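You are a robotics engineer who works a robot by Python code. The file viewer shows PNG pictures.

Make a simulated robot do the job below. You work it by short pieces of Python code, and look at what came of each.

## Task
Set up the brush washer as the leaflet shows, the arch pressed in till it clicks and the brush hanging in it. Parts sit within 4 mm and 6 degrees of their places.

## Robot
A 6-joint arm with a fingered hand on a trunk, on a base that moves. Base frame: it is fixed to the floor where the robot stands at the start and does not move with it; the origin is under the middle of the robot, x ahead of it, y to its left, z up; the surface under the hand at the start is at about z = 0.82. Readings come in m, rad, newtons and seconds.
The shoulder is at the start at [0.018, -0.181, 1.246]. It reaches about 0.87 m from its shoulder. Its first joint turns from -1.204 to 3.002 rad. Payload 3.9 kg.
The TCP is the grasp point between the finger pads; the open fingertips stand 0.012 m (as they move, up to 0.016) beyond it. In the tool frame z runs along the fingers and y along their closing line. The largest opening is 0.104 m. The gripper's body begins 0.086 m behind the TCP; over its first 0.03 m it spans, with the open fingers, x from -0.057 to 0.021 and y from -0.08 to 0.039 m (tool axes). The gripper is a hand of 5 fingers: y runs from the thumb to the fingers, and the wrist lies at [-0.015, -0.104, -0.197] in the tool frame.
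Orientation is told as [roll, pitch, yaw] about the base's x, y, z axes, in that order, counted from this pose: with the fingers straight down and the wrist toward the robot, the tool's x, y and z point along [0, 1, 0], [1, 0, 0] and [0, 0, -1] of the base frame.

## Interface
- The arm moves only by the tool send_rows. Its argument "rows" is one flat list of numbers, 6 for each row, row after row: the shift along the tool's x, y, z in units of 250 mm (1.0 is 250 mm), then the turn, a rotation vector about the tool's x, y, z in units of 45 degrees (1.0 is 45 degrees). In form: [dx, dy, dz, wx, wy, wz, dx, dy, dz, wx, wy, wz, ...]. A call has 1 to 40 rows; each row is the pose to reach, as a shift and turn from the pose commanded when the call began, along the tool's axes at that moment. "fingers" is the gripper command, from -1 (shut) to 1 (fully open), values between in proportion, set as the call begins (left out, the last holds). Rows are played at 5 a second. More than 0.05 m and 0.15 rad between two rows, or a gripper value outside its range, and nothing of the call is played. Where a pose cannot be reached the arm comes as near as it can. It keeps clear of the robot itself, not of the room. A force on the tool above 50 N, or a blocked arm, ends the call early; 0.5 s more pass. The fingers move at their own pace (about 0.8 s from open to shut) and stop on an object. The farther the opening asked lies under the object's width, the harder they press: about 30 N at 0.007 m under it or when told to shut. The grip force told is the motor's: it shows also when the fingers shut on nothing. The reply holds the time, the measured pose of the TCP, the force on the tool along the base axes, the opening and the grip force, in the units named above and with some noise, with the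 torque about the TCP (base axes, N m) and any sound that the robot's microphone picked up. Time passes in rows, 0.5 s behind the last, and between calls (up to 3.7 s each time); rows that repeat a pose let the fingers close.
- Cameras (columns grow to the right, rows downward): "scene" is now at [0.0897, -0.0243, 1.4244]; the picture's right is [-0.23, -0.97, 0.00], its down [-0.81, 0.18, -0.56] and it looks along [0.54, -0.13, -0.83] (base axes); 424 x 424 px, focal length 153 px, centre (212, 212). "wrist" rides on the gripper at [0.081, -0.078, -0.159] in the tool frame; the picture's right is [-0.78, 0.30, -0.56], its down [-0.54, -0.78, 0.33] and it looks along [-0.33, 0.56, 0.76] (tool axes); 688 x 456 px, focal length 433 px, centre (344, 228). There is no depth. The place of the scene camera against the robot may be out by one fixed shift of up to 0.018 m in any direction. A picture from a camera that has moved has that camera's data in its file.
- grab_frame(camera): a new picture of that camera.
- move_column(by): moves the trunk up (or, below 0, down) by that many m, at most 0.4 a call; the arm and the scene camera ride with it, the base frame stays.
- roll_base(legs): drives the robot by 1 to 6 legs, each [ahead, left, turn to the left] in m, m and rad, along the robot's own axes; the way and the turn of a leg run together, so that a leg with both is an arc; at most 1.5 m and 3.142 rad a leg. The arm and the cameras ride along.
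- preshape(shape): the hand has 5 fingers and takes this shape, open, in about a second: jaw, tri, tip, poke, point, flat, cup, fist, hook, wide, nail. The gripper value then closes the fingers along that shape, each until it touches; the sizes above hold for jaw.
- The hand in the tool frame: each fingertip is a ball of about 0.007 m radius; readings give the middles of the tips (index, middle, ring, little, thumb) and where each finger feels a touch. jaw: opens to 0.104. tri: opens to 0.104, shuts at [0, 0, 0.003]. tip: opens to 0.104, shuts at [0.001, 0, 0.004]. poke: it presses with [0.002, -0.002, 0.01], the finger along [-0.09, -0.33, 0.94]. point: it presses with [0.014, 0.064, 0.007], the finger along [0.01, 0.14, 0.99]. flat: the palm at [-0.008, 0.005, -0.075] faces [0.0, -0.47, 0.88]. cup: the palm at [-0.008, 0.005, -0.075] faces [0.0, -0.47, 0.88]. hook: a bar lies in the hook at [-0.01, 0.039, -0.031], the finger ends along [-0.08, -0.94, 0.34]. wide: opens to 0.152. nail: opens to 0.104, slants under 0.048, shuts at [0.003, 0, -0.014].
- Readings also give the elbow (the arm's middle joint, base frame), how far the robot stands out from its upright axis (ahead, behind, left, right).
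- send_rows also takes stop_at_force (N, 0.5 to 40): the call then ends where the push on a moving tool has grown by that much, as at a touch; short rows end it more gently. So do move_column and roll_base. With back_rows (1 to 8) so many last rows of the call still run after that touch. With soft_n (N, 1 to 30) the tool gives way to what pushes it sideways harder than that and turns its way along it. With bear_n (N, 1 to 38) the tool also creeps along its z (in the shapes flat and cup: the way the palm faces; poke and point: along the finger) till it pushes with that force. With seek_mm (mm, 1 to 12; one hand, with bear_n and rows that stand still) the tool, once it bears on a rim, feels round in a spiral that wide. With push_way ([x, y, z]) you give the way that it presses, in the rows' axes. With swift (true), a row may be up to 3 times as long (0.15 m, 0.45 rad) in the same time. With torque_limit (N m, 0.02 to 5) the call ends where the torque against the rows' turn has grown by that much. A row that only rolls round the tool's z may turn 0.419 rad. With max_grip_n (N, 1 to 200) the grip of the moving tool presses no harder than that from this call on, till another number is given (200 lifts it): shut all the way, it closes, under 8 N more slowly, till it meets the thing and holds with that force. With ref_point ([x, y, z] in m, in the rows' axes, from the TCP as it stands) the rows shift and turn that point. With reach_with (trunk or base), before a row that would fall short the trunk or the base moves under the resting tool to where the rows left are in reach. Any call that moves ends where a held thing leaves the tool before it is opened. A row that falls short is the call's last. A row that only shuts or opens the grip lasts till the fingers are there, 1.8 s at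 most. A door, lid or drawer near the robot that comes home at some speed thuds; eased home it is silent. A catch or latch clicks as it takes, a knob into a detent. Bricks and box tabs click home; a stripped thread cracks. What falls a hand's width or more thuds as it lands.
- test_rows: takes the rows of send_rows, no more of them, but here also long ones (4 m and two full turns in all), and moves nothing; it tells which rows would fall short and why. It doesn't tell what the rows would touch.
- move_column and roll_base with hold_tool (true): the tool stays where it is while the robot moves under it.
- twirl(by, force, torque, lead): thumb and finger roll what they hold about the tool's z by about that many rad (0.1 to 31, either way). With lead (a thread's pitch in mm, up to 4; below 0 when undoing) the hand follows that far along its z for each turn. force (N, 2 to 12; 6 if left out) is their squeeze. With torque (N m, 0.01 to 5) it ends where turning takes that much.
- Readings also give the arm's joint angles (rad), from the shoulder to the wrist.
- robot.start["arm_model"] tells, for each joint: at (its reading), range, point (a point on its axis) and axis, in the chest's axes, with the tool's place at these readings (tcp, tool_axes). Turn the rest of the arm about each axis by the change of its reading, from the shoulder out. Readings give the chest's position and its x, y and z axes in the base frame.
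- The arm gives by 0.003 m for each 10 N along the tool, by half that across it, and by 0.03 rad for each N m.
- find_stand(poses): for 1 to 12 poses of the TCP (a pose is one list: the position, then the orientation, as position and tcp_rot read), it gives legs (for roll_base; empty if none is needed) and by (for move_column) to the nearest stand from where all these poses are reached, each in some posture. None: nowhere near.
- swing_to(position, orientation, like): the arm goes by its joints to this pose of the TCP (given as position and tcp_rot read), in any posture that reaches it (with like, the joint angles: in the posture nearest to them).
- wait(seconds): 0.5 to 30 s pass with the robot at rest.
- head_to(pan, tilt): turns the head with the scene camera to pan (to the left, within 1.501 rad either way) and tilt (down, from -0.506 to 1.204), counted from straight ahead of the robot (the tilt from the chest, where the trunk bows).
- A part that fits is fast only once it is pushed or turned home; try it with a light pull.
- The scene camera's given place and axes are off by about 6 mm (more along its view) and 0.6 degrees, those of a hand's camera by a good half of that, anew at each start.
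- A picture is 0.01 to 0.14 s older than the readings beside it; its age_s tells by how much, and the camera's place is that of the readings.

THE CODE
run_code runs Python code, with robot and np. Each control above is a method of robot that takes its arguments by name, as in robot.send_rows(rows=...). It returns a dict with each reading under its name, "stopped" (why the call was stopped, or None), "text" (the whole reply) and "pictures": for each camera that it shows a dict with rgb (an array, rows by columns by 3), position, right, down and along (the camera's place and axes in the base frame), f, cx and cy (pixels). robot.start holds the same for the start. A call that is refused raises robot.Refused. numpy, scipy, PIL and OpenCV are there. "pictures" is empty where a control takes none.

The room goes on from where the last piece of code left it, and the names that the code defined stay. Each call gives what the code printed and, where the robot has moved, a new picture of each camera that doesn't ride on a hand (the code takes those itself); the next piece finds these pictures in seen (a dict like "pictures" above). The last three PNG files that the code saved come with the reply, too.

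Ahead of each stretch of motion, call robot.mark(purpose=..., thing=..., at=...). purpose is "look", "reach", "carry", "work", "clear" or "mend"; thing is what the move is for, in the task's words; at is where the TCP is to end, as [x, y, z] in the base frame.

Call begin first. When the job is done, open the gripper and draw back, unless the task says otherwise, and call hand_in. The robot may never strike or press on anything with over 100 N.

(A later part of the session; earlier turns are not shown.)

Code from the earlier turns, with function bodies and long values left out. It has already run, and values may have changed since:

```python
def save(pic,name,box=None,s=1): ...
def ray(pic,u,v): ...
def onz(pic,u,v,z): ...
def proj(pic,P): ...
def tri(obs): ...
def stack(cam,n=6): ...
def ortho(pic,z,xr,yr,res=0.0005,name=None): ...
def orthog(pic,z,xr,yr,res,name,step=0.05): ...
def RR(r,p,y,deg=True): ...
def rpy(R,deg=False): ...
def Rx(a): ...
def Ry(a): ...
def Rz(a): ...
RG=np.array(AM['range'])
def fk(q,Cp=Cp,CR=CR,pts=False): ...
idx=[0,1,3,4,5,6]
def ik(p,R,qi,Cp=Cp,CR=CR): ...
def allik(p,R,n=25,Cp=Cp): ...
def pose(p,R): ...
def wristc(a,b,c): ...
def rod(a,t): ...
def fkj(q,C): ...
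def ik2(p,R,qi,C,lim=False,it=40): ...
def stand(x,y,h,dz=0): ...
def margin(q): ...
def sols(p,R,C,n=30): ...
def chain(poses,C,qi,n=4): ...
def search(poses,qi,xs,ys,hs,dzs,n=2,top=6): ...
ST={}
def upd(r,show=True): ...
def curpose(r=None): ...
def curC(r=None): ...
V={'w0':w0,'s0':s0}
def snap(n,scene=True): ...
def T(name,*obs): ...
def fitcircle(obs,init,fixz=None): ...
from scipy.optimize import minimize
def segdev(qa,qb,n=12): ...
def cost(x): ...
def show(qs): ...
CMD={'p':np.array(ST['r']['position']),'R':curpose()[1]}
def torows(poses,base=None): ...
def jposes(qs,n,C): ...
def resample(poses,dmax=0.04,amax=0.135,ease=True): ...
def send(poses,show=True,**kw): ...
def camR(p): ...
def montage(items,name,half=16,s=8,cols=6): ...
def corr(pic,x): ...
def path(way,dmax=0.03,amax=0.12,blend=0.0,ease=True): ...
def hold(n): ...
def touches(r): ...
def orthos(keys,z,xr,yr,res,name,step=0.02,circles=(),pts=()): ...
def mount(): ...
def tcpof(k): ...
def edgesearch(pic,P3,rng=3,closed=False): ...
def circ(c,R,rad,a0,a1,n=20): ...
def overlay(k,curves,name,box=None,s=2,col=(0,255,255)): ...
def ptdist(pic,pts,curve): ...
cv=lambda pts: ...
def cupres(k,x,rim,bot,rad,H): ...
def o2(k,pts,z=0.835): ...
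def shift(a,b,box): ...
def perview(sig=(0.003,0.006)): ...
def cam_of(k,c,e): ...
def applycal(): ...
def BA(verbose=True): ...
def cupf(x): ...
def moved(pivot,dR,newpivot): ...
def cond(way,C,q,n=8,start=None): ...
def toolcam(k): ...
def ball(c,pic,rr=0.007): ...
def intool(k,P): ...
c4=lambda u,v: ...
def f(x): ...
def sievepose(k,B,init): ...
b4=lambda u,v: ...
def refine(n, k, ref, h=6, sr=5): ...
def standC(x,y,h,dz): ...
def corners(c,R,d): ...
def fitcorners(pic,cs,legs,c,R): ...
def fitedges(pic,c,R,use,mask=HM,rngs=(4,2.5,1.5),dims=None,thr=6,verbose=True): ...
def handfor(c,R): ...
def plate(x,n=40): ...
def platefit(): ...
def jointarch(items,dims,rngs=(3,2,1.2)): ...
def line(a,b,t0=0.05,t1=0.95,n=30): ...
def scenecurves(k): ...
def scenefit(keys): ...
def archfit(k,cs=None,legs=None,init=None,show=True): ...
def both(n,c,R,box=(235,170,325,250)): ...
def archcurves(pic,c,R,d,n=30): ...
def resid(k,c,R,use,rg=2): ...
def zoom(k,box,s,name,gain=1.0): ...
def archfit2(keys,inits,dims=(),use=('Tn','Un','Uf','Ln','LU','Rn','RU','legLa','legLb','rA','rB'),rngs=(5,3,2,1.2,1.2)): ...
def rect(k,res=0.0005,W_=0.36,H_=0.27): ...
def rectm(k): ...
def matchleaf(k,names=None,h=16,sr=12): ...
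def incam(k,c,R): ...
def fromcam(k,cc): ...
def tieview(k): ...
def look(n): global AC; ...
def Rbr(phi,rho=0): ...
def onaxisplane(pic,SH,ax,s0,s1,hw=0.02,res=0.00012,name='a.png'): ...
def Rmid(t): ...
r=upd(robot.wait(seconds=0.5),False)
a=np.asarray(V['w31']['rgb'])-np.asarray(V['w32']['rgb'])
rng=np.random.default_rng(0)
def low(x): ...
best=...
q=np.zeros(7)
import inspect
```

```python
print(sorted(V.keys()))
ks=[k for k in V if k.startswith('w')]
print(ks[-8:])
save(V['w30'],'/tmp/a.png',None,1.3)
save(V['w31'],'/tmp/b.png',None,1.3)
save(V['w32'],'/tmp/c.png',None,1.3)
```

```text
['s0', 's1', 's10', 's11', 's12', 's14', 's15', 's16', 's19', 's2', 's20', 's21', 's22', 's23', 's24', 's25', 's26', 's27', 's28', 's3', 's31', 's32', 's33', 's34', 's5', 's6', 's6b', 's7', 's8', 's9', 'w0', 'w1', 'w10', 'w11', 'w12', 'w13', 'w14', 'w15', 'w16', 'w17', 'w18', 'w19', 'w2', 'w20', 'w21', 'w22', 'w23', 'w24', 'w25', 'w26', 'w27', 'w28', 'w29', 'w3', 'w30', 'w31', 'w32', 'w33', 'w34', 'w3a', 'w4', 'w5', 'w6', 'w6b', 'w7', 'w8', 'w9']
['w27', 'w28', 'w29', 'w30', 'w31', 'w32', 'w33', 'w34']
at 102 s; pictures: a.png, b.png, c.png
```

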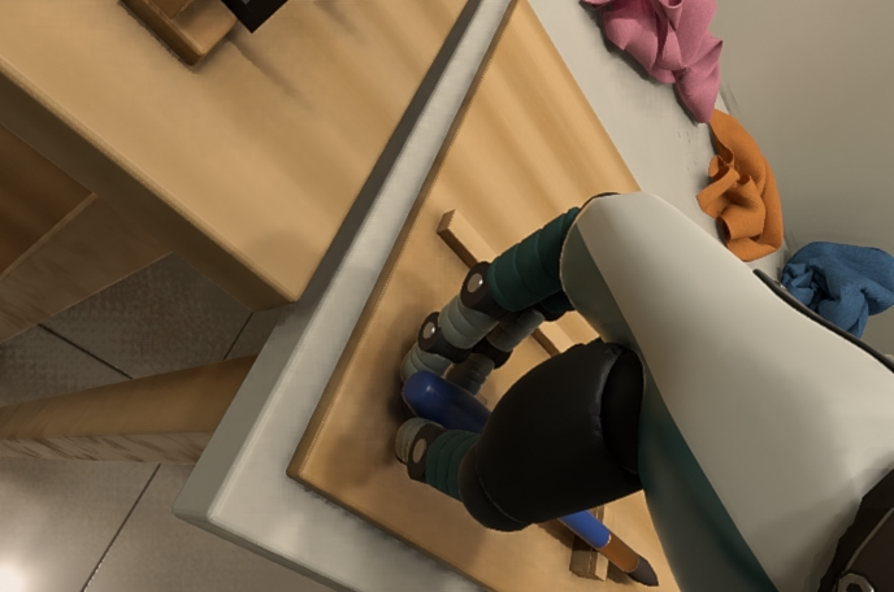

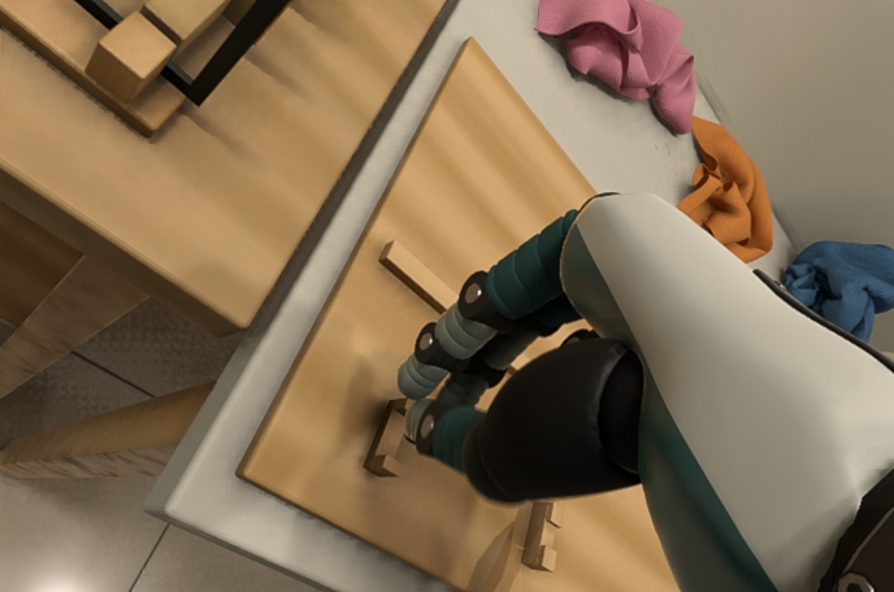

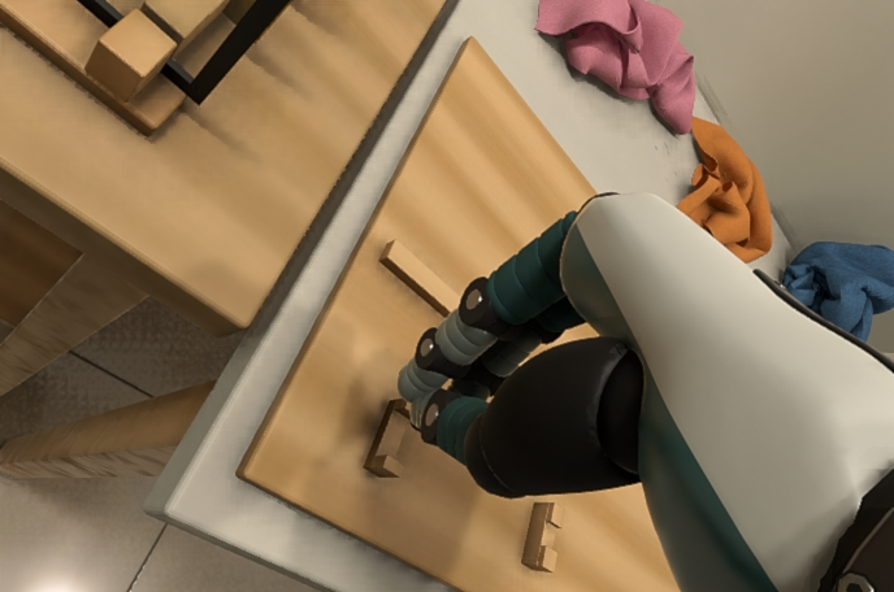

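```python
save(V['s34'],'/tmp/a.png',(210,130,424,260),5)
save(V['s34'],'/tmp/b.png',(200,200,424,340),5)
save(V['w31'],'/tmp/c.png',(300,300,520,456),5)
```

```text
at 102 s; pictures: a.png, b.png, c.png
```

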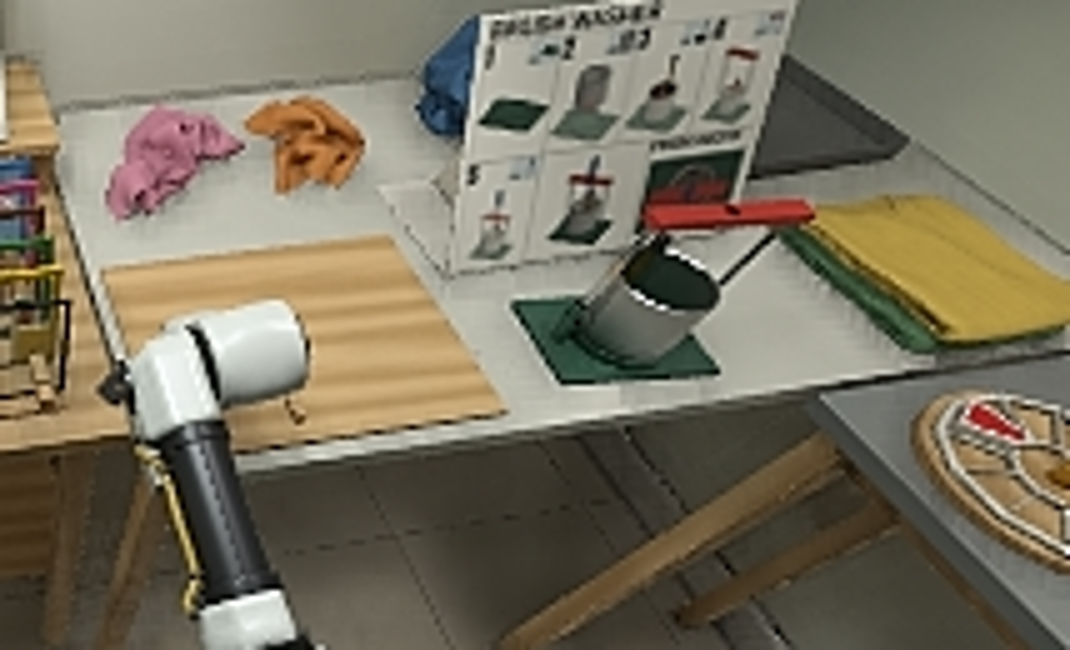

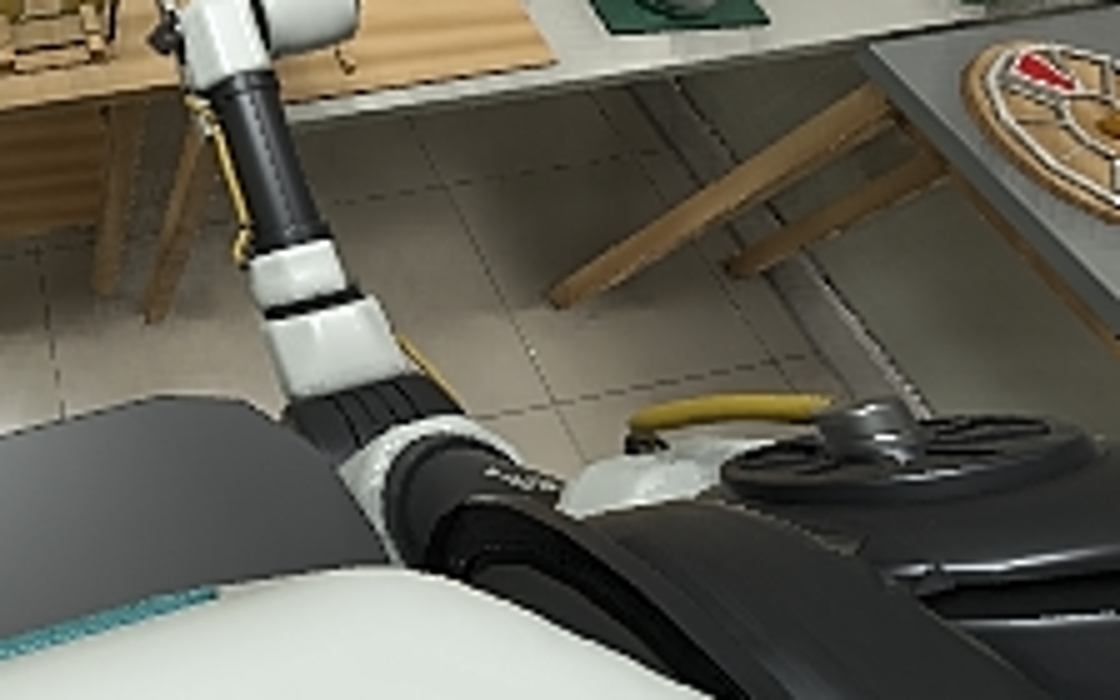

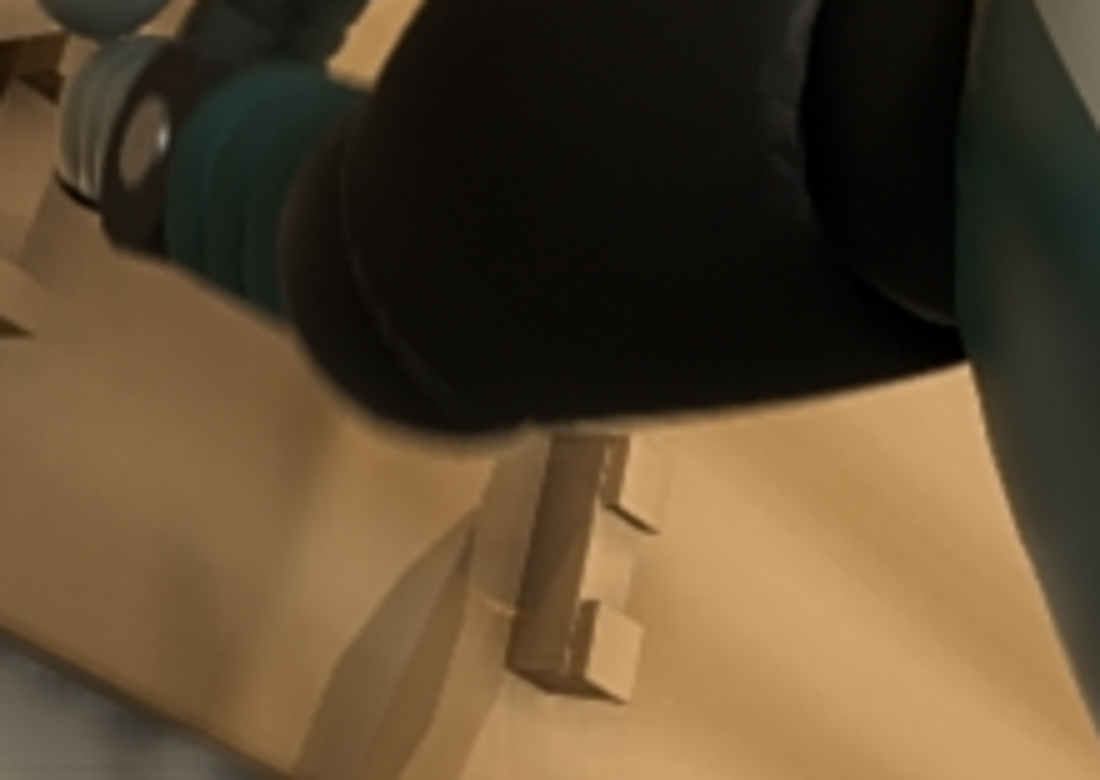

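```python
am=robot.start['arm_model']
import inspect
C=curC(); q0=np.array(ST['r']['joint angles'])
print(C)
out=fkj(q0,C); print(type(out),len(out)); print(out[0],out[1])
camp=np.array([0.081,-0.078,-0.159]); cr=np.array([-0.78,0.30,-0.56]); cd=np.array([-0.54,-0.78,0.33]); ca=np.array([-0.33,0.56,0.76])
# hand mask in wrist image (approx polygon)
import cv2
mask=np.zeros((456,688),np.uint8)
cv2.fillPoly(mask,[np.array([(305,295),(330,240),(440,160),(470,145),(520,155),(688,275),(688,456),(520,456),(495,375),(385,385),(330,340)])],1)
gx,gy=np.meshgrid(np.arange(-0.5,0.9,0.05),np.arange(-0.5,0.25,0.05))
G=np.stack([gx.ravel(),gy.ravel(),0*gx.ravel()],1)
def cover(q):
    o=fkj(q,C); p,R=o[0],o[1]
    c=p+R@camp; d=G-c
    z=d@(R@ca); u=344+433*(d@(R@cr))/z; v=228+433*(d@(R@cd))/z
    ok=(z>0)&(u>=0)&(u<688)&(v>=0)&(v<456)
    ok[ok]&=mask[v[ok].astype(int),u[ok].astype(int)]==0
    # table top hides
    t=(0.82-c[2])/(0-c[2]); X=c+t*d
    ok&=~((X[:,0]>0.31)&(t>0))
    return ok,p,R,c
rng=np.random.default_rng(0)
best=[]
for i in range(20000):
    q=q0+rng.uniform(-1,1,7)*np.array([0.7,0.6,0,0.7,0.8,0.8,1.2])
    if q[1]<0.05 or abs(q[5])>1.9 or q[3]>2.4: continue
    ok,p,R,c=cover(q)
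    if p[2]<0.95 or p[0]>0.3: continue
    best.append((ok.mean()-0.05*np.linalg.norm(q-q0),ok.mean(),q,p,c))
best.sort(key=lambda x:-x[0])
for b in best[:8]: print(np.round(b[0],2),np.round(b[1],2),np.round(b[2],2),np.round(b[3],2),np.round(b[4],2))
```

```text
(array([-0.1316,  0.5182,  1.3445]), array([[ 1.    ,  0.0044,  0.0011],
       [-0.0044,  1.    , -0.0023],
       [-0.0011,  0.0023,  1.    ]]))
<class 'tuple'> 4
[0.2753 0.2767 1.1787] [[ 0.0045  0.9995  0.0311]
 [ 1.     -0.0044 -0.0032]
 [-0.0031  0.0311 -0.9995]]
0.9 0.95 [-0.24  0.6   0.    2.06  0.27 -1.1   0.15] [0.02 0.24 1.12] [0.01 0.37 1.26]
0.89 0.94 [-0.07  0.53  0.    2.16  0.39 -1.06  0.41] [0.01 0.27 1.14] [-0.    0.39  1.29]
0.88 0.94 [-0.49  0.45  0.    2.17 -0.16 -1.1   0.81] [0.04 0.27 1.06] [0.05 0.39 1.22]
0.87 0.91 [-0.14  0.21  0.    2.    0.18 -0.64 -0.15] [0.02 0.23 1.12] [0.01 0.36 1.26]
0.87 0.92 [-0.18  0.06  0.    2.27  0.17 -0.47 -0.07] [-0.03  0.24  1.12] [-0.07  0.38  1.25]
0.87 0.92 [ 0.02  0.18  0.    2.23  0.39 -0.54 -0.04] [-0.02  0.23  1.15] [-0.06  0.37  1.28]
0.87 0.92 [-0.05  0.2   0.    2.19  0.14 -0.74  0.55] [0.04 0.28 1.12] [0.02 0.4  1.27]
0.87 0.92 [ 0.22  0.14  0.    2.11  0.56 -0.57  0.28] [0.01 0.25 1.17] [-0.01  0.38  1.32]
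at 102 s; pictures: none, as the robot has not moved
```

```python
import types
mine={'q0','C','out','camp','cr','cd','ca','mask','gx','gy','G','best','rng','am','ks','b','q','p','R','c','ok','f','i'}
for n,fn in list(globals().items()):
    if isinstance(fn,types.FunctionType) and fn.__module__==cover.__module__ and n!='cover':
        def names(co):
            s=set(co.co_names)
            for k in co.co_consts:
                if hasattr(k,'co_names'): s|=names(k)
            return s
        u=names(fn.__code__)&mine
        if u: print(n,u)
q0=np.array(am['at'])
qn=np.array(ST['r']['joint angles'])
o=fkj(qn,C); print(o[0],rpy(o[1]))
```

```text
fk {'q0'}
allik {'q0'}
wristc {'q0'}
fkj {'q0'}
sols {'q0'}
segdev {'C'}
[0.3918 0.22   0.8891] [-0.1891  0.003  -0.0678]
at 102 s; pictures: none, as the robot has not moved
```

```python
bst=[]
for i in range(20000):
    q=qn+rng.uniform(-1,1,7)*np.array([0.7,0.6,0,0.7,0.8,0.8,1.2])
    if q[1]<0.05 or abs(q[5])>1.9 or q[3]>2.4: continue
    ok,p,R,c=cover(q)
    if p[2]<0.93 or p[0]>0.3: continue
    bst.append((ok.mean()-0.15*np.linalg.norm(q-qn),ok.mean(),q,p,c,R))
bst.sort(key=lambda x:-x[0])
for b in bst[:10]: print(np.round(b[0],2),np.round(b[1],2),np.round(b[2],2),np.round(b[3],2),np.round(b[4],2),np.round(np.degrees(rpy(b[5]))))
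```

```text
0.54 0.71 [-0.19  0.53  0.    2.2   0.23 -1.81 -0.48] [0.18 0.12 0.95] [0.12 0.25 1.08] [-24.  36.  26.]
0.45 0.68 [-0.44  0.36  0.    2.3  -0.09 -1.84 -1.01] [0.09 0.12 0.93] [0.02 0.25 1.06] [-23.  55.  48.]
0.44 0.59 [-0.36  0.39  0.    2.26 -0.16 -1.64 -0.01] [0.15 0.13 0.94] [0.13 0.29 1.05] [-32.  20.  -6.]
0.44 0.59 [ 0.12  0.52  0.    1.84  0.28 -1.84 -0.39] [0.25 0.08 0.95] [0.23 0.21 1.09] [-20.  36.  14.]
0.43 0.65 [-0.47  0.68  0.    2.29  0.05 -1.74  0.76] [0.13 0.11 0.94] [0.17 0.25 1.07] [-24.  14. -35.]
0.43 0.57 [-0.04  0.23  0.    2.11 -0.1  -1.74 -0.53] [0.24 0.16 0.95] [0.17 0.3  1.07] [-29.  27.  16.]
0.43 0.59 [-0.33  0.66  0.    2.19  0.1  -1.67  0.23] [0.17 0.09 0.94] [0.16 0.24 1.06] [-30.  22. -11.]
0.42 0.61 [ 0.3   0.62  0.    1.48  0.5  -1.87 -0.63] [0.25 0.02 0.93] [0.25 0.13 1.1 ] [-4. 44. 29.]
0.42 0.59 [ 0.27  0.65  0.    1.52  0.41 -1.84 -0.51] [0.25 0.   0.95] [0.26 0.13 1.1 ] [-14.  44.  15.]
0.42 0.61 [-0.14  0.21  0.    2.25 -0.01 -1.78 -0.86] [0.21 0.18 0.95] [0.11 0.29 1.08] [-27.  32.  37.]
at 102 s; pictures: none, as the robot has not moved
```

```python
qt=np.array([-0.15,0.50,0,2.2,0.2,-1.75,-0.48])
p1,R1=fkj(qt,C)[:2]; print(p1,np.degrees(rpy(R1)))
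way=[(CMD['p']+np.array([-0.01,0,0.05]),CMD['R']),(p1+np.array([0,0,0.01]),R1)]
P=path(way,dmax=0.035,amax=0.12,blend=0.04)
print(len(P))
t=robot.test_rows(rows=torows(P)); print(t['text'])
```

```text
[0.2098 0.1289 0.9563] [-26.1002  30.5306  24.7285]
9
every row is in reach
fingertips at the last pose, as now bent (base frame): [[0.206, 0.133, 0.959], [0.216, 0.12, 0.967], [0.236, 0.148, 1.029], [0.244, 0.142, 1.038], [0.206, 0.126, 0.967]]
at 102 s; pictures: scene
```

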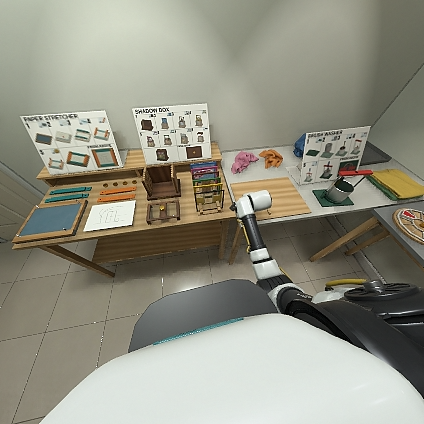

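```python
robot.mark(purpose="mend",thing="brush",at=[float(x) for x in P[-1][0]])
send(P+[P[-1]])
snap('35',True)
save(V['s35'],'/tmp/a.png',None,2)
save(V['w35'],'/tmp/b.png',None,1.5)
```

```text
{'t': 105.5, 'stopped': None, 'position': [0.2101, 0.127, 0.9675], 'tcp_rot': [-0.457, 0.533, 0.431], 'wrist_force': [-0.2, -0.3, -0.2], 'ft_torque': [0.01, 0.0, 0.01], 'grip_width': 0.0003, 'grasp_force': 14.0, 'joint angles': [-0.12, 0.487, 0.0, 2.225, 0.19, -1.803, -0.494], 'robot x, y, heading': [-0.1018, 0.5197, -0.004]}
at 106 s; pictures: scene, a.png, b.png
```

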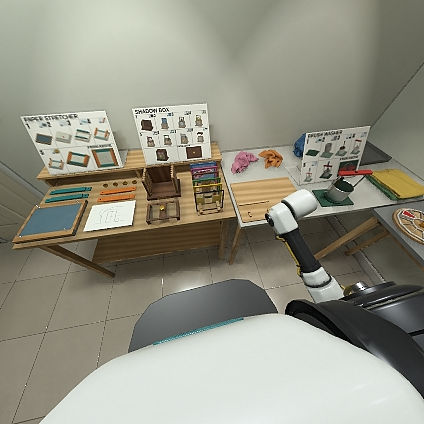

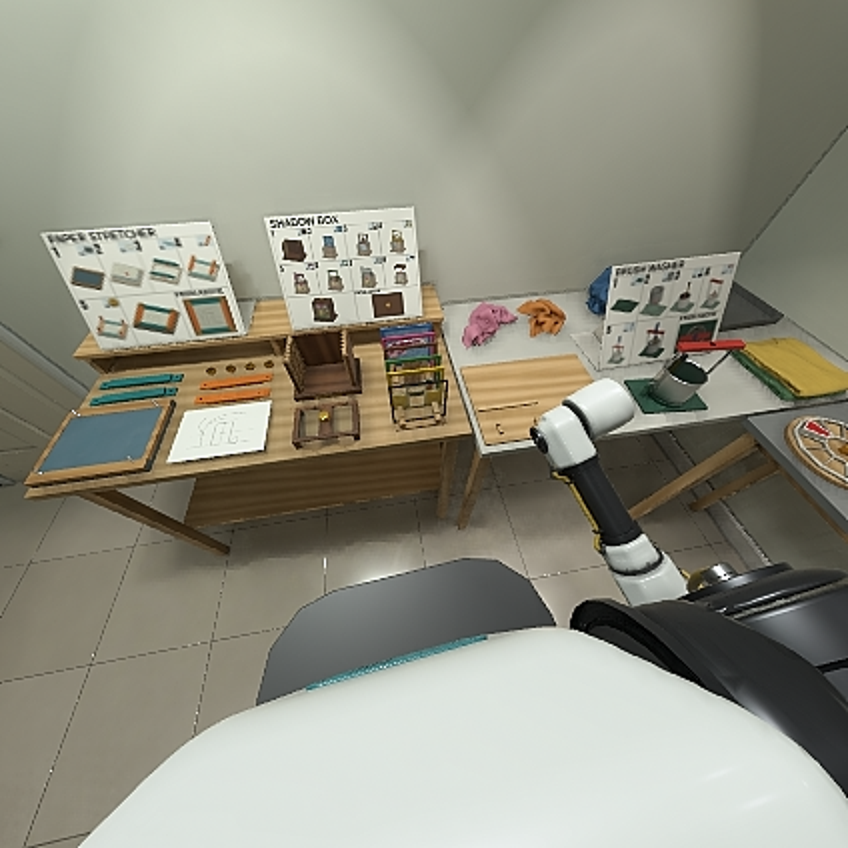

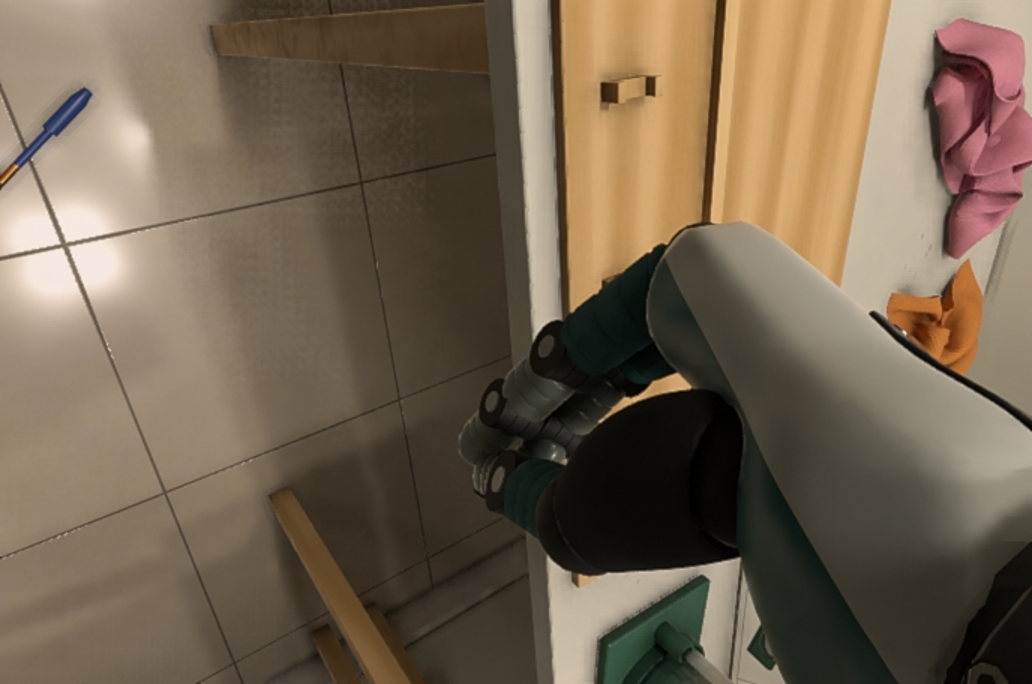

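```python
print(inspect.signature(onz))
w=V['w35']
save(w,'/tmp/a.png',(0,30,120,150),7)
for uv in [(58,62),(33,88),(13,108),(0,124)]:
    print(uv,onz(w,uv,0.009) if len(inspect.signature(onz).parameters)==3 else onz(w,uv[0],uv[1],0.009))
```

```text
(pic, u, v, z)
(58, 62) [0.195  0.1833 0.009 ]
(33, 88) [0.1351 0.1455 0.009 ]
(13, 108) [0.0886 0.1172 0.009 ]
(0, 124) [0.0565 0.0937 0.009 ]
at 106 s; pictures: a.png
```

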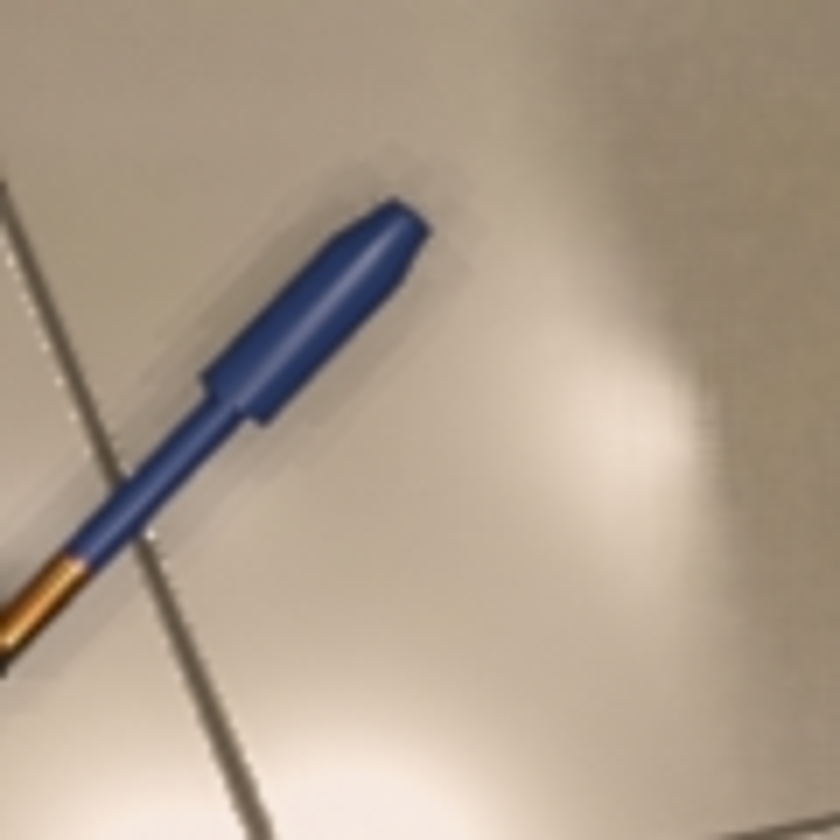

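```python
import time
def fs(p,R):
    t0=time.time()
    try:
        r=robot.find_stand(poses=[list(map(float,p))+list(map(float,rpy(R)))])
    except robot.Refused as e:
        return 'REF '+str(e)
    return {k:v for k,v in r.items() if k not in('pictures',)}, round(time.time()-t0,2)
for z in (0.08,0.06):
    for pit in (20,28):
        print(z,pit,fs((0.15,0.155,z),RR(0,pit,0)))
```

```text
0.08 20 ({'stopped': None, 'text': 'legs: [[0.075, -0.075, 0.0]]\nby: -0.4', 'legs': [[0.075, -0.075, 0.0]], 'by': -0.4}, 0.41)
0.08 28 ({'stopped': None, 'text': 'legs: [[0.075, -0.075, 0.0]]\nby: -0.4', 'legs': [[0.075, -0.075, 0.0]], 'by': -0.4}, 0.4)
0.06 20 ({'stopped': None, 'text': 'legs: None\nby: None', 'legs': None, 'by': None}, 0.36)
0.06 28 ({'stopped': None, 'text': 'legs: None\nby: None', 'legs': None, 'by': None}, 0.31)
at 106 s; pictures: scene
```

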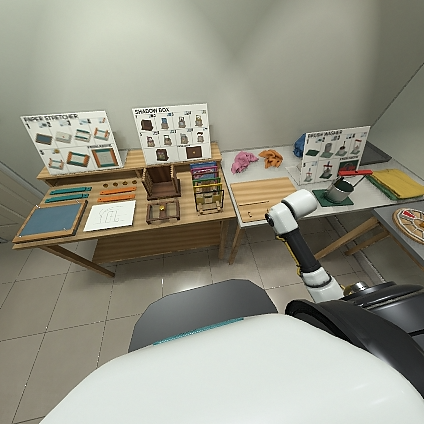

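```python
def fs(p,R):
    try:
        r=robot.find_stand(poses=[list(map(float,p))+list(map(float,rpy(R)))])
    except robot.Refused as e:
        return 'REF '+str(e)
    return r['legs'],r['by']
def lowest(R,xy=(0.15,0.155),lo=0.0,hi=0.16,n=6):
    r=fs((*xy,hi),R)
    if r[0] is None: return None,None
    for i in range(n):
        m=(lo+hi)/2; rr=fs((*xy,m),R)
        if rr[0] is None: lo=m
        else: hi=m; r=rr
    return hi,r
wr=np.array([-0.015,-0.104,-0.197])
for yaw in (0,45,90,-45,-90,135,180):
    R=RR(0,28,yaw); print(yaw,np.round(R@wr,3),lowest(R))
print(robot.wait.__doc__ if hasattr(robot.wait,'__doc__') else '')
```

```text
0 [ 0.001 -0.015  0.223] (0.07250000000000001, ([[0.15, -0.075, 0.0], [0.0, 0.0, -0.262]], -0.4))
45 [ 0.011 -0.01   0.223] (0.07750000000000001, ([[0.0, -0.15, 0.0], [0.0, 0.0, 0.262]], -0.4))
90 [0.015 0.001 0.223] (0.07750000000000001, ([[-0.075, -0.375, 0.0], [0.0, 0.0, 1.047]], -0.4))
-45 [-0.01  -0.011  0.223] (0.07250000000000001, ([[-0.075, -0.375, 0.0], [0.0, 0.0, 1.047]], -0.4))
-90 [-0.015 -0.001  0.223] (0.07500000000000001, ([[0.075, -0.075, 0.0]], -0.4))
135 [0.01  0.011 0.223] (0.08249999999999999, ([[0.15, 0.0, 0.0], [0.0, 0.0, -0.262]], -0.4))
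180 [-0.001  0.015  0.223] (0.07750000000000001, ([[0.225, 0.0, 0.0], [0.0, 0.0, -0.524]], -0.4))
None
at 106 s; pictures: scene
```

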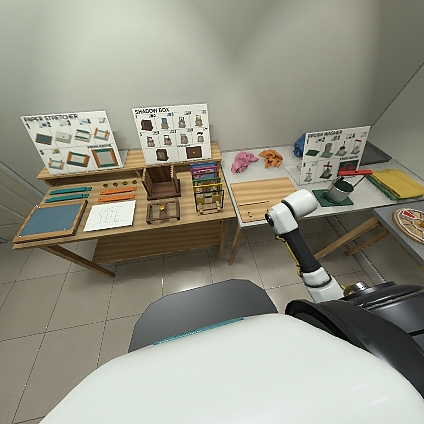

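```python
bx,by_,bh=ST['r']['robot x, y, heading']
def tr(p,R):
    try:
        r=robot.test_rows(rows=torows([(np.array(p,float),R)]))
        return r['text'].split('fingertips')[0].strip()
    except robot.Refused as e: return 'REF '+str(e)
for z in (0.12,0.08,0.06,0.04,0.03,0.02,0.01):
    print(z,tr((bx+0.175,by_-0.27,z),RR(0,28,0)))
```

```text
0.12 would fall short: row 1 (row 1: the arm is stretched; short by 0.428 m and 0.367 rad; the last pose is in reach with the trunk moved by -0.4 m; with reach_with the robot looks for a place from which the rows are in reach)
0.08 would fall short: row 1 (row 1: the arm is stretched; short by 0.47 m and 0.401 rad; the last pose is in reach with the trunk moved by -0.4 m; with reach_with the robot looks for a place from which the rows are in reach)
0.06 would fall short: row 1 (row 1: the arm is stretched; short by 0.492 m and 0.401 rad; no clear posture reaches the last pose from here; with reach_with the robot looks for a place from which the rows are in reach)
0.04 would fall short: row 1 (row 1: the arm is stretched; short by 0.513 m and 0.419 rad; no clear posture reaches the last pose from here; with reach_with the robot looks for a place from which the rows are in reach)
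0.03 would fall short: row 1 (row 1: the arm is stretched; short by 0.523 m and 0.419 rad; no clear posture reaches the last pose from here; with reach_with the robot looks for a place from which the rows are in reach)
0.02 would fall short: row 1 (row 1: the arm is stretched; short by 0.533 m and 0.419 rad; no clear posture reaches the last pose from here; with reach_with the robot looks for a place from which the rows are in reach)
0.01 would fall short: row 1 (row 1: the arm is stretched; short by 0.543 m and 0.419 rad; no clear posture reaches the last pose from here; with reach_with the robot looks for a place from which the rows are in reach)
at 106 s; pictures: scene
```

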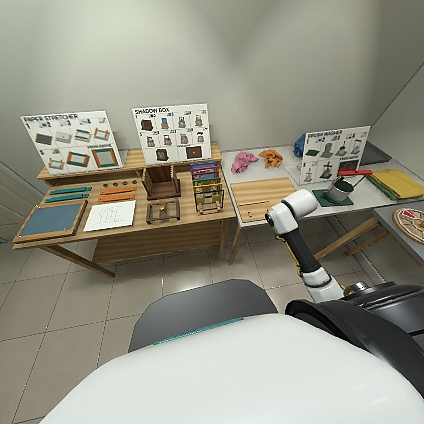

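```python
def okat(x,y,z,R):
    t=tr((bx+x,by_+y,z),R)
    return 'is in reach with the trunk' in t
def lowz(x,y,R,lo=0.06,hi=0.188,n=7):
    if not okat(x,y,hi,R): return np.nan
    for i in range(n):
        m=(lo+hi)/2
        if okat(x,y,m,R): hi=m
        else: lo=m
    return hi
t0=time.time()
Rv=RR(0,28,0)
xs=[0.0,0.1,0.15,0.2,0.25,0.3,0.4,0.5]; ys=[-0.1,-0.18,-0.22,-0.26,-0.3,-0.35,-0.45]
M={}
for y in ys:
    row=[]
    for x in xs:
        M[(x,y)]=lowz(x,y,Rv); row.append(M[(x,y)])
    print(y,np.round(row,3),round(time.time()-t0))
    if time.time()-t0>200: break
```

```text
-0.1 [  nan   nan   nan   nan   nan   nan 0.188 0.175] 16
-0.18 [  nan   nan   nan   nan   nan   nan 0.183 0.169] 37
-0.22 [  nan   nan   nan   nan   nan   nan 0.109 0.171] 54
-0.26 [  nan   nan   nan 0.061 0.061 0.072 0.113 0.175] 80
-0.3 [  nan 0.061 0.061 0.061 0.064 0.078 0.12  0.184] 110
-0.35 [0.067 0.061 0.061 0.065 0.075 0.09  0.132   nan] 139
-0.45 [0.107 0.095 0.096 0.102 0.113 0.128 0.174   nan] 175
at 106 s; pictures: scene
```

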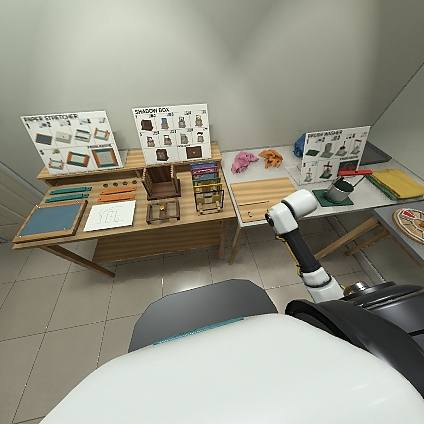

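```python
import re
def needs(x,y,z,R):
    t=tr((bx+x,by_+y,z),R)
    if 'every row' in t: return 0.0
    m=re.search(r'trunk moved by (-?[\d.]+) m',t)
    if m: return float(m.group(1))
    if 'posture' in t and 'no clear' not in t: return 0.001
    return None
for z in np.arange(0.56,0.02,-0.02):
    print(round(z,2),needs(0.08,-0.35,z,Rv),end=' | ')
print()
print(tr((bx+0.08,by_-0.35,0.50),Rv))
print(tr((bx+0.08,by_-0.35,0.46),Rv))
```

```text
0.56 0.0 | 0.54 0.0 | 0.52 0.0 | 0.5 -0.1 | 0.48 -0.1 | 0.46 -0.1 | 0.44 -0.15 | 0.42 -0.15 | 0.4 -0.15 | 0.38 -0.2 | 0.36 -0.2 | 0.34 -0.25 | 0.32 -0.25 | 0.3 -0.25 | 0.28 -0.3 | 0.26 -0.3 | 0.24 -0.3 | 0.22 -0.35 | 0.2 -0.35 | 0.18 -0.35 | 0.16 -0.4 | 0.14 -0.4 | 0.12 -0.4 | 0.1 -0.4 | 0.08 -0.4 | 0.06 -0.4 | 0.04 None | 
would fall short: row 1 (row 1: the arm is stretched; short by 0.008 m and 0.017 rad; the last pose is in reach with the trunk moved by -0.1 m; with reach_with the robot looks for a place from which the rows are in reach)
would fall short: row 1 (row 1: the arm is stretched; short by 0.054 m and 0.087 rad; the last pose is in reach with the trunk moved by -0.1 m; with reach_with the robot looks for a place from which the rows are in reach)
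at 106 s; pictures: scene
```

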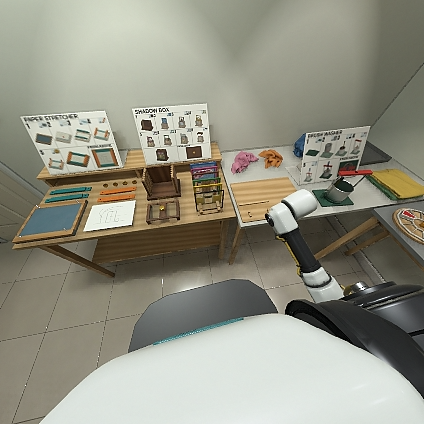

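```python
s=V['s35']
for uv in [(235,217),(200,221),(150,228),(100,236),(50,243)]:
    print(uv,onz(s,uv[0],uv[1],0.82))
t0=time.time()
for yaw in (-58,-90):
    R=RR(-10,5,yaw); print('yaw',yaw,'wrist',np.round(R@wr,3))
    xs=[0.1,0.15,0.2,0.25,0.3]
    for y in (-0.3,-0.34,-0.38,-0.42,-0.46):
        print(y,[round(lowz(x,y,R,lo=0.03,hi=0.126,n=5),3) for x in xs],round(time.time()-t0))
```

```text
(235, 217) [0.4039 0.2636 0.82  ]
(200, 221) [0.4232 0.4583 0.82  ]
(150, 228) [0.4416 0.7249 0.82  ]
(100, 236) [0.4527 0.975  0.82  ]
(50, 243) [0.4692 1.2112 0.82  ]
yaw -58 wrist [-0.029  0.084  0.205]
-0.3 [nan, nan, 0.12, 0.075, 0.069] 13
-0.34 [nan, 0.105, 0.078, 0.063, 0.075] 29
-0.38 [0.084, 0.072, 0.063, 0.069, 0.081] 44
-0.42 [0.069, 0.069, 0.072, 0.078, 0.09] 61
-0.46 [0.081, 0.081, 0.084, 0.093, 0.105] 75
yaw -90 wrist [0.019 0.086 0.205]
-0.3 [nan, nan, 0.09, 0.072, 0.087] 85
-0.34 [0.123, 0.087, 0.066, 0.075, 0.09] 102
-0.38 [0.069, 0.066, 0.072, 0.081, 0.099] 118
-0.42 [0.072, 0.075, 0.081, 0.093, 0.108] 136
-0.46 [0.084, 0.087, 0.093, 0.105, 0.12] 153
at 106 s; pictures: scene
```

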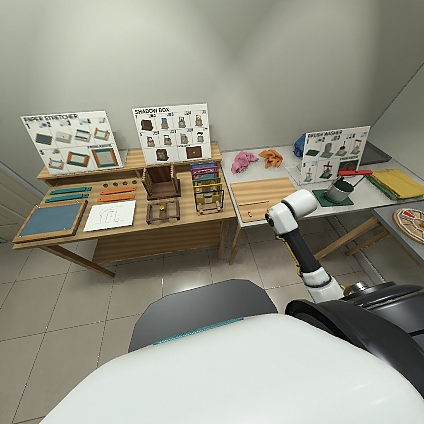

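```python
qn=np.array(ST['r']['joint angles']); C=curC()
o=fkj(qn,C); print(np.round(np.array(o[2]),3)); print(np.round(np.array(o[3]),3))
Rg=RR(-10,5,-57.7)
way=[(np.array([0.15,0.12,0.86]),RR(-20,20,-5)),(np.array([0.12,0.14,0.60]),Rg)]
P=path(way,dmax=0.04,amax=0.13,blend=0.08)
q=qn.copy()
for p,R in P:
    r=ik2(p,R,q,C); q=r[0] if isinstance(r,tuple) else r
    o=fkj(q,C); pts=np.array(o[2]); ax=np.array(o[3])
    print(np.round(p,3),np.round(q,2),'err',np.round(np.linalg.norm(o[0]-p),4),np.round(o[2][5],2),np.round(o[3][5],2))
print(robot.test_rows(rows=torows(P))['text'])
```

```text
[[ 0.375  0.023  0.097  0.002  0.219 -0.009]
 [-0.002 -0.336  0.149  0.18   0.04   0.035]
 [ 0.306  0.205  0.272 -0.119  0.016 -0.013]
 [-0.001 -0.199  0.01   0.171  0.03   0.058]
 [-0.2    0.001 -0.177  0.056 -0.188 -0.052]
 [ 0.     0.024  0.093  0.088  0.062 -0.184]]
[[-0.095  0.408  1.345]
 [-0.095  0.338  1.345]
 [-0.101  0.183  1.051]
 [-0.003  0.199  1.071]
 [ 0.182  0.199  1.181]
 [ 0.198  0.185  1.13 ]]
[0.204 0.128 0.955] [-0.17  0.51  0.    2.21  0.2  -1.75 -0.41] err 0.0 [ 0.    0.03  0.1   0.08  0.06 -0.18] [0.19 0.18 1.12]
[0.191 0.126 0.934] [-0.24  0.52  0.    2.19  0.18 -1.66 -0.27] err 0.0 [ 0.    0.05  0.1   0.06  0.07 -0.18] [0.18 0.18 1.1 ]
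[0.179 0.124 0.912] [-0.31  0.53  0.    2.17  0.16 -1.57 -0.12] err 0.0 [ 0.    0.06  0.1   0.04  0.07 -0.18] [0.17 0.17 1.07]
[0.168 0.123 0.888] [-0.36  0.52  0.    2.13  0.12 -1.49  0.  ] err 0.0 [ 0.    0.07  0.09  0.03  0.07 -0.18] [0.16 0.17 1.05]
[0.159 0.123 0.863] [-0.4   0.49  0.    2.08  0.07 -1.41  0.11] err 0.0 [ 0.    0.08  0.09  0.01  0.07 -0.18] [0.15 0.17 1.03]
[0.151 0.123 0.836] [-0.42  0.44  0.    2.    0.   -1.33  0.22] err 0.0 [ 0.    0.08  0.08 -0.    0.08 -0.18] [0.14 0.17 1.  ]
[0.145 0.124 0.807] [-0.42  0.38  0.    1.91 -0.07 -1.24  0.33] err 0.0 [ 0.    0.08  0.07 -0.02  0.08 -0.18] [0.13 0.17 0.97]
[0.14  0.126 0.776] [-0.41  0.32  0.    1.8  -0.16 -1.15  0.45] err 0.0 [ 0.    0.08  0.06 -0.04  0.09 -0.18] [0.12 0.17 0.94]
[0.137 0.129 0.744] [-0.39  0.27  0.    1.68 -0.24 -1.06  0.59] err 0.0 [ 0.    0.08  0.05 -0.06  0.09 -0.17] [0.12 0.17 0.91]
[0.133 0.131 0.712] [-0.36  0.22  0.    1.54 -0.33 -0.98  0.75] err 0.0 [ 0.    0.07  0.04 -0.08  0.1  -0.17] [0.11 0.18 0.87]
[0.129 0.134 0.68 ] [-0.32  0.19  0.    1.39 -0.43 -0.89  0.94] err 0.0 [ 0.    0.06  0.04 -0.1   0.1  -0.17] [0.11 0.18 0.84]
[0.126 0.136 0.648] [-0.27  0.16  0.    1.22 -0.53 -0.81  1.15] err 0.0 [ 0.    0.05  0.03 -0.12  0.11 -0.17] [0.1  0.19 0.81]
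[0.122 0.139 0.616] [-0.21  0.14  0.    1.01 -0.64 -0.73  1.39] err 0.0001 [ 0.    0.04  0.03 -0.14  0.11 -0.17] [0.1  0.19 0.78]
[0.12 0.14 0.6 ] [-0.17  0.13  0.    0.9  -0.71 -0.68  1.52] err 0.0 [ 0.    0.03  0.03 -0.15  0.11 -0.17] [0.1  0.2  0.76]
every row is in reach
fingertips at the last pose, as now bent (base frame): [[0.127, 0.142, 0.595], [0.112, 0.133, 0.599], [0.11, 0.131, 0.669], [0.101, 0.125, 0.677], [0.118, 0.142, 0.598]]
at 106 s; pictures: scene
```

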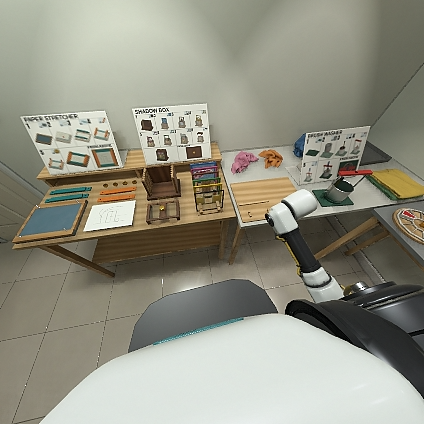

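```python
robot.mark(purpose="mend",thing="brush",at=[0.12,0.14,0.60])
r=send(P+[P[-1]],fingers=-0.1)
print(ST['r']['fingertips'],ST['r']['stands out'])
snap('36',True)
save(V['s36'],'/tmp/a.png',None,2)
save(V['w36'],'/tmp/b.png',None,1.5)
```

```text
{'t': 109.4, 'stopped': None, 'position': [0.1193, 0.1386, 0.5996], 'tcp_rot': [-0.174, 0.085, -1.009], 'wrist_force': [0.3, 1.1, 0.1], 'ft_torque': [-0.01, -0.01, -0.02], 'grip_width': 0.0459, 'grasp_force': 0.1, 'joint angles': [-0.171, 0.133, 0.0, 0.902, -0.714, -0.688, 1.525], 'robot x, y, heading': [-0.1018, 0.5198, -0.004]}
[[0.0094, 0.0295, 0.0042], [-0.0093, 0.0302, 0.0043], [-0.0251, -0.0074, -0.0546], [-0.0361, -0.0078, -0.062], [-0.0007, -0.0318, 0.0031]] [0.284, 0.288, 0.284, 0.445]
at 109 s; pictures: scene, a.png, b.png
```

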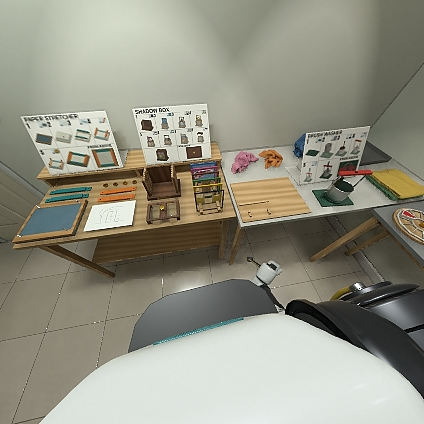

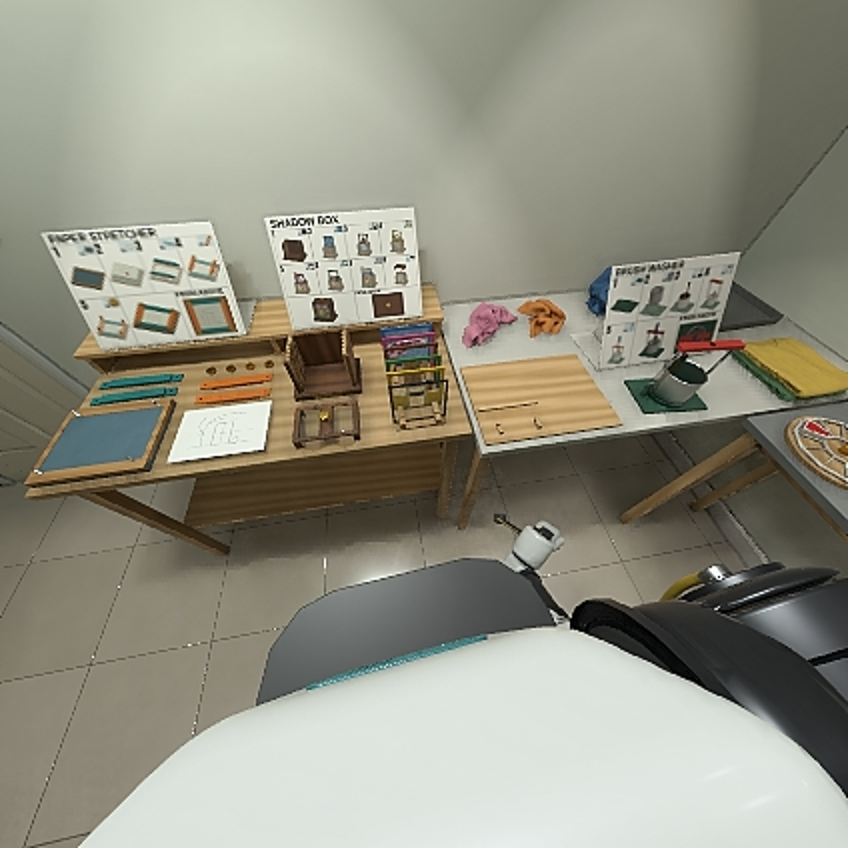

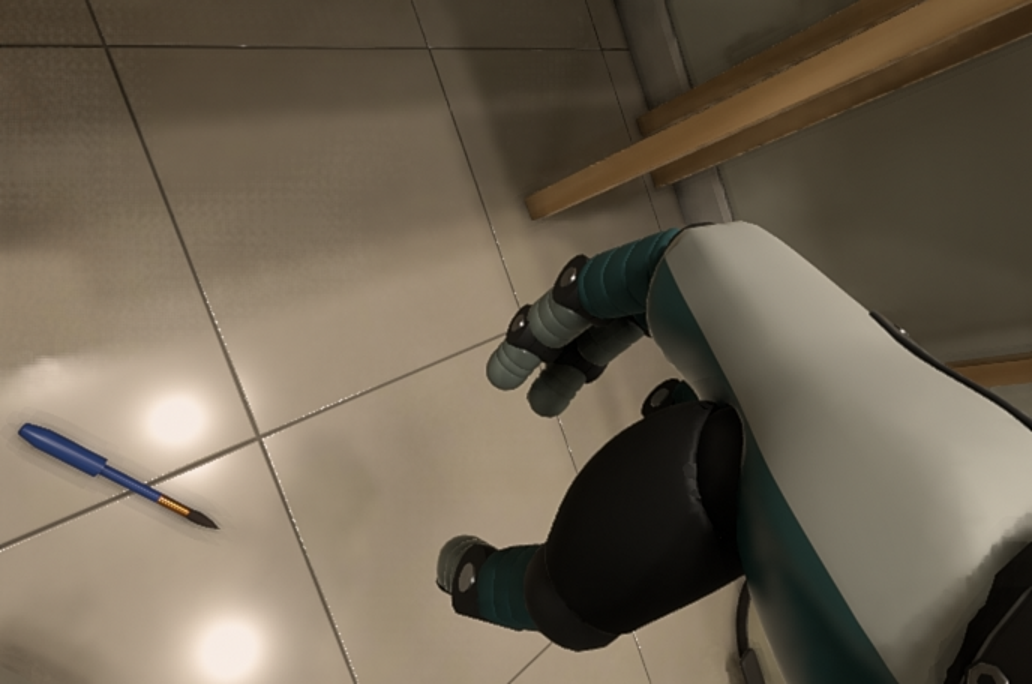

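```python
w=V['w36']
for uv in [(14,286),(68,312),(145,352)]:
    print(uv,onz(w,uv[0],uv[1],0.009))
robot.mark(purpose="mend",thing="brush",at=[0.12,0.14,0.27])
r=robot.move_column(by=-0.33)
upd(r)
print({k:v for k,v in r.items() if k not in ('pictures','text')})
```

```text
(14, 286) [0.1994 0.1817 0.009 ]
(68, 312) [0.1373 0.1402 0.009 ]
(145, 352) [0.0305 0.0734 0.009 ]
{'t': 114.1, 'stopped': None, 'position': [0.1215, 0.1387, 0.2708], 'tcp_rot': [-0.176, 0.087, -1.009], 'wrist_force': [0.0, 0.4, -0.5], 'ft_torque': [0.0, 0.01, 0.03], 'grip_width': 0.0459, 'grasp_force': 0.1, 'joint angles': [-0.129, 0.154, 0.0, 1.178, -0.674, -0.723, 1.52], 'robot x, y, heading': [-0.1018, 0.5197, -0.004]}
{'stopped': None, 't': 114.1, 'position': [0.1215, 0.1387, 0.2708], 'tcp_rot': [-0.176, 0.087, -1.009], 'wrist_force': [0.0, 0.4, -0.5], 'ft_torque': [0.0, 0.01, 0.03], 'grip_width': 0.0459, 'grasp_force': 0.1, 'shape': 'tri', 'fingertips': [[0.0094, 0.0295, 0.0042], [-0.0093, 0.0302, 0.0043], [-0.0251, -0.0074, -0.0546], [-0.0361, -0.0078, -0.062], [-0.0007, -0.0318, 0.0031]], 'joint angles': [-0.129, 0.154, 0.0, 1.178, -0.674, -0.723, 1.52], 'elbow': [-0.1255, 0.2863, 0.6835], 'trunk travel left (down, up)': [-0.118, 0.339], 'robot x, y, heading': [-0.1018, 0.5197, -0.004], 'stands out': [0.284, 0.288, 0.284, 0.444], 'chest position': [-0.0541, 0.5179, 1.0059], 'chest axes': [[0.9568, -0.0035, -0.2906], [0.0044, 1.0, 0.0025], [0.2906, -0.0037, 0.9569]], 'head pan, tilt': [-0.229, 0.944]}
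at 114 s; pictures: scene
```

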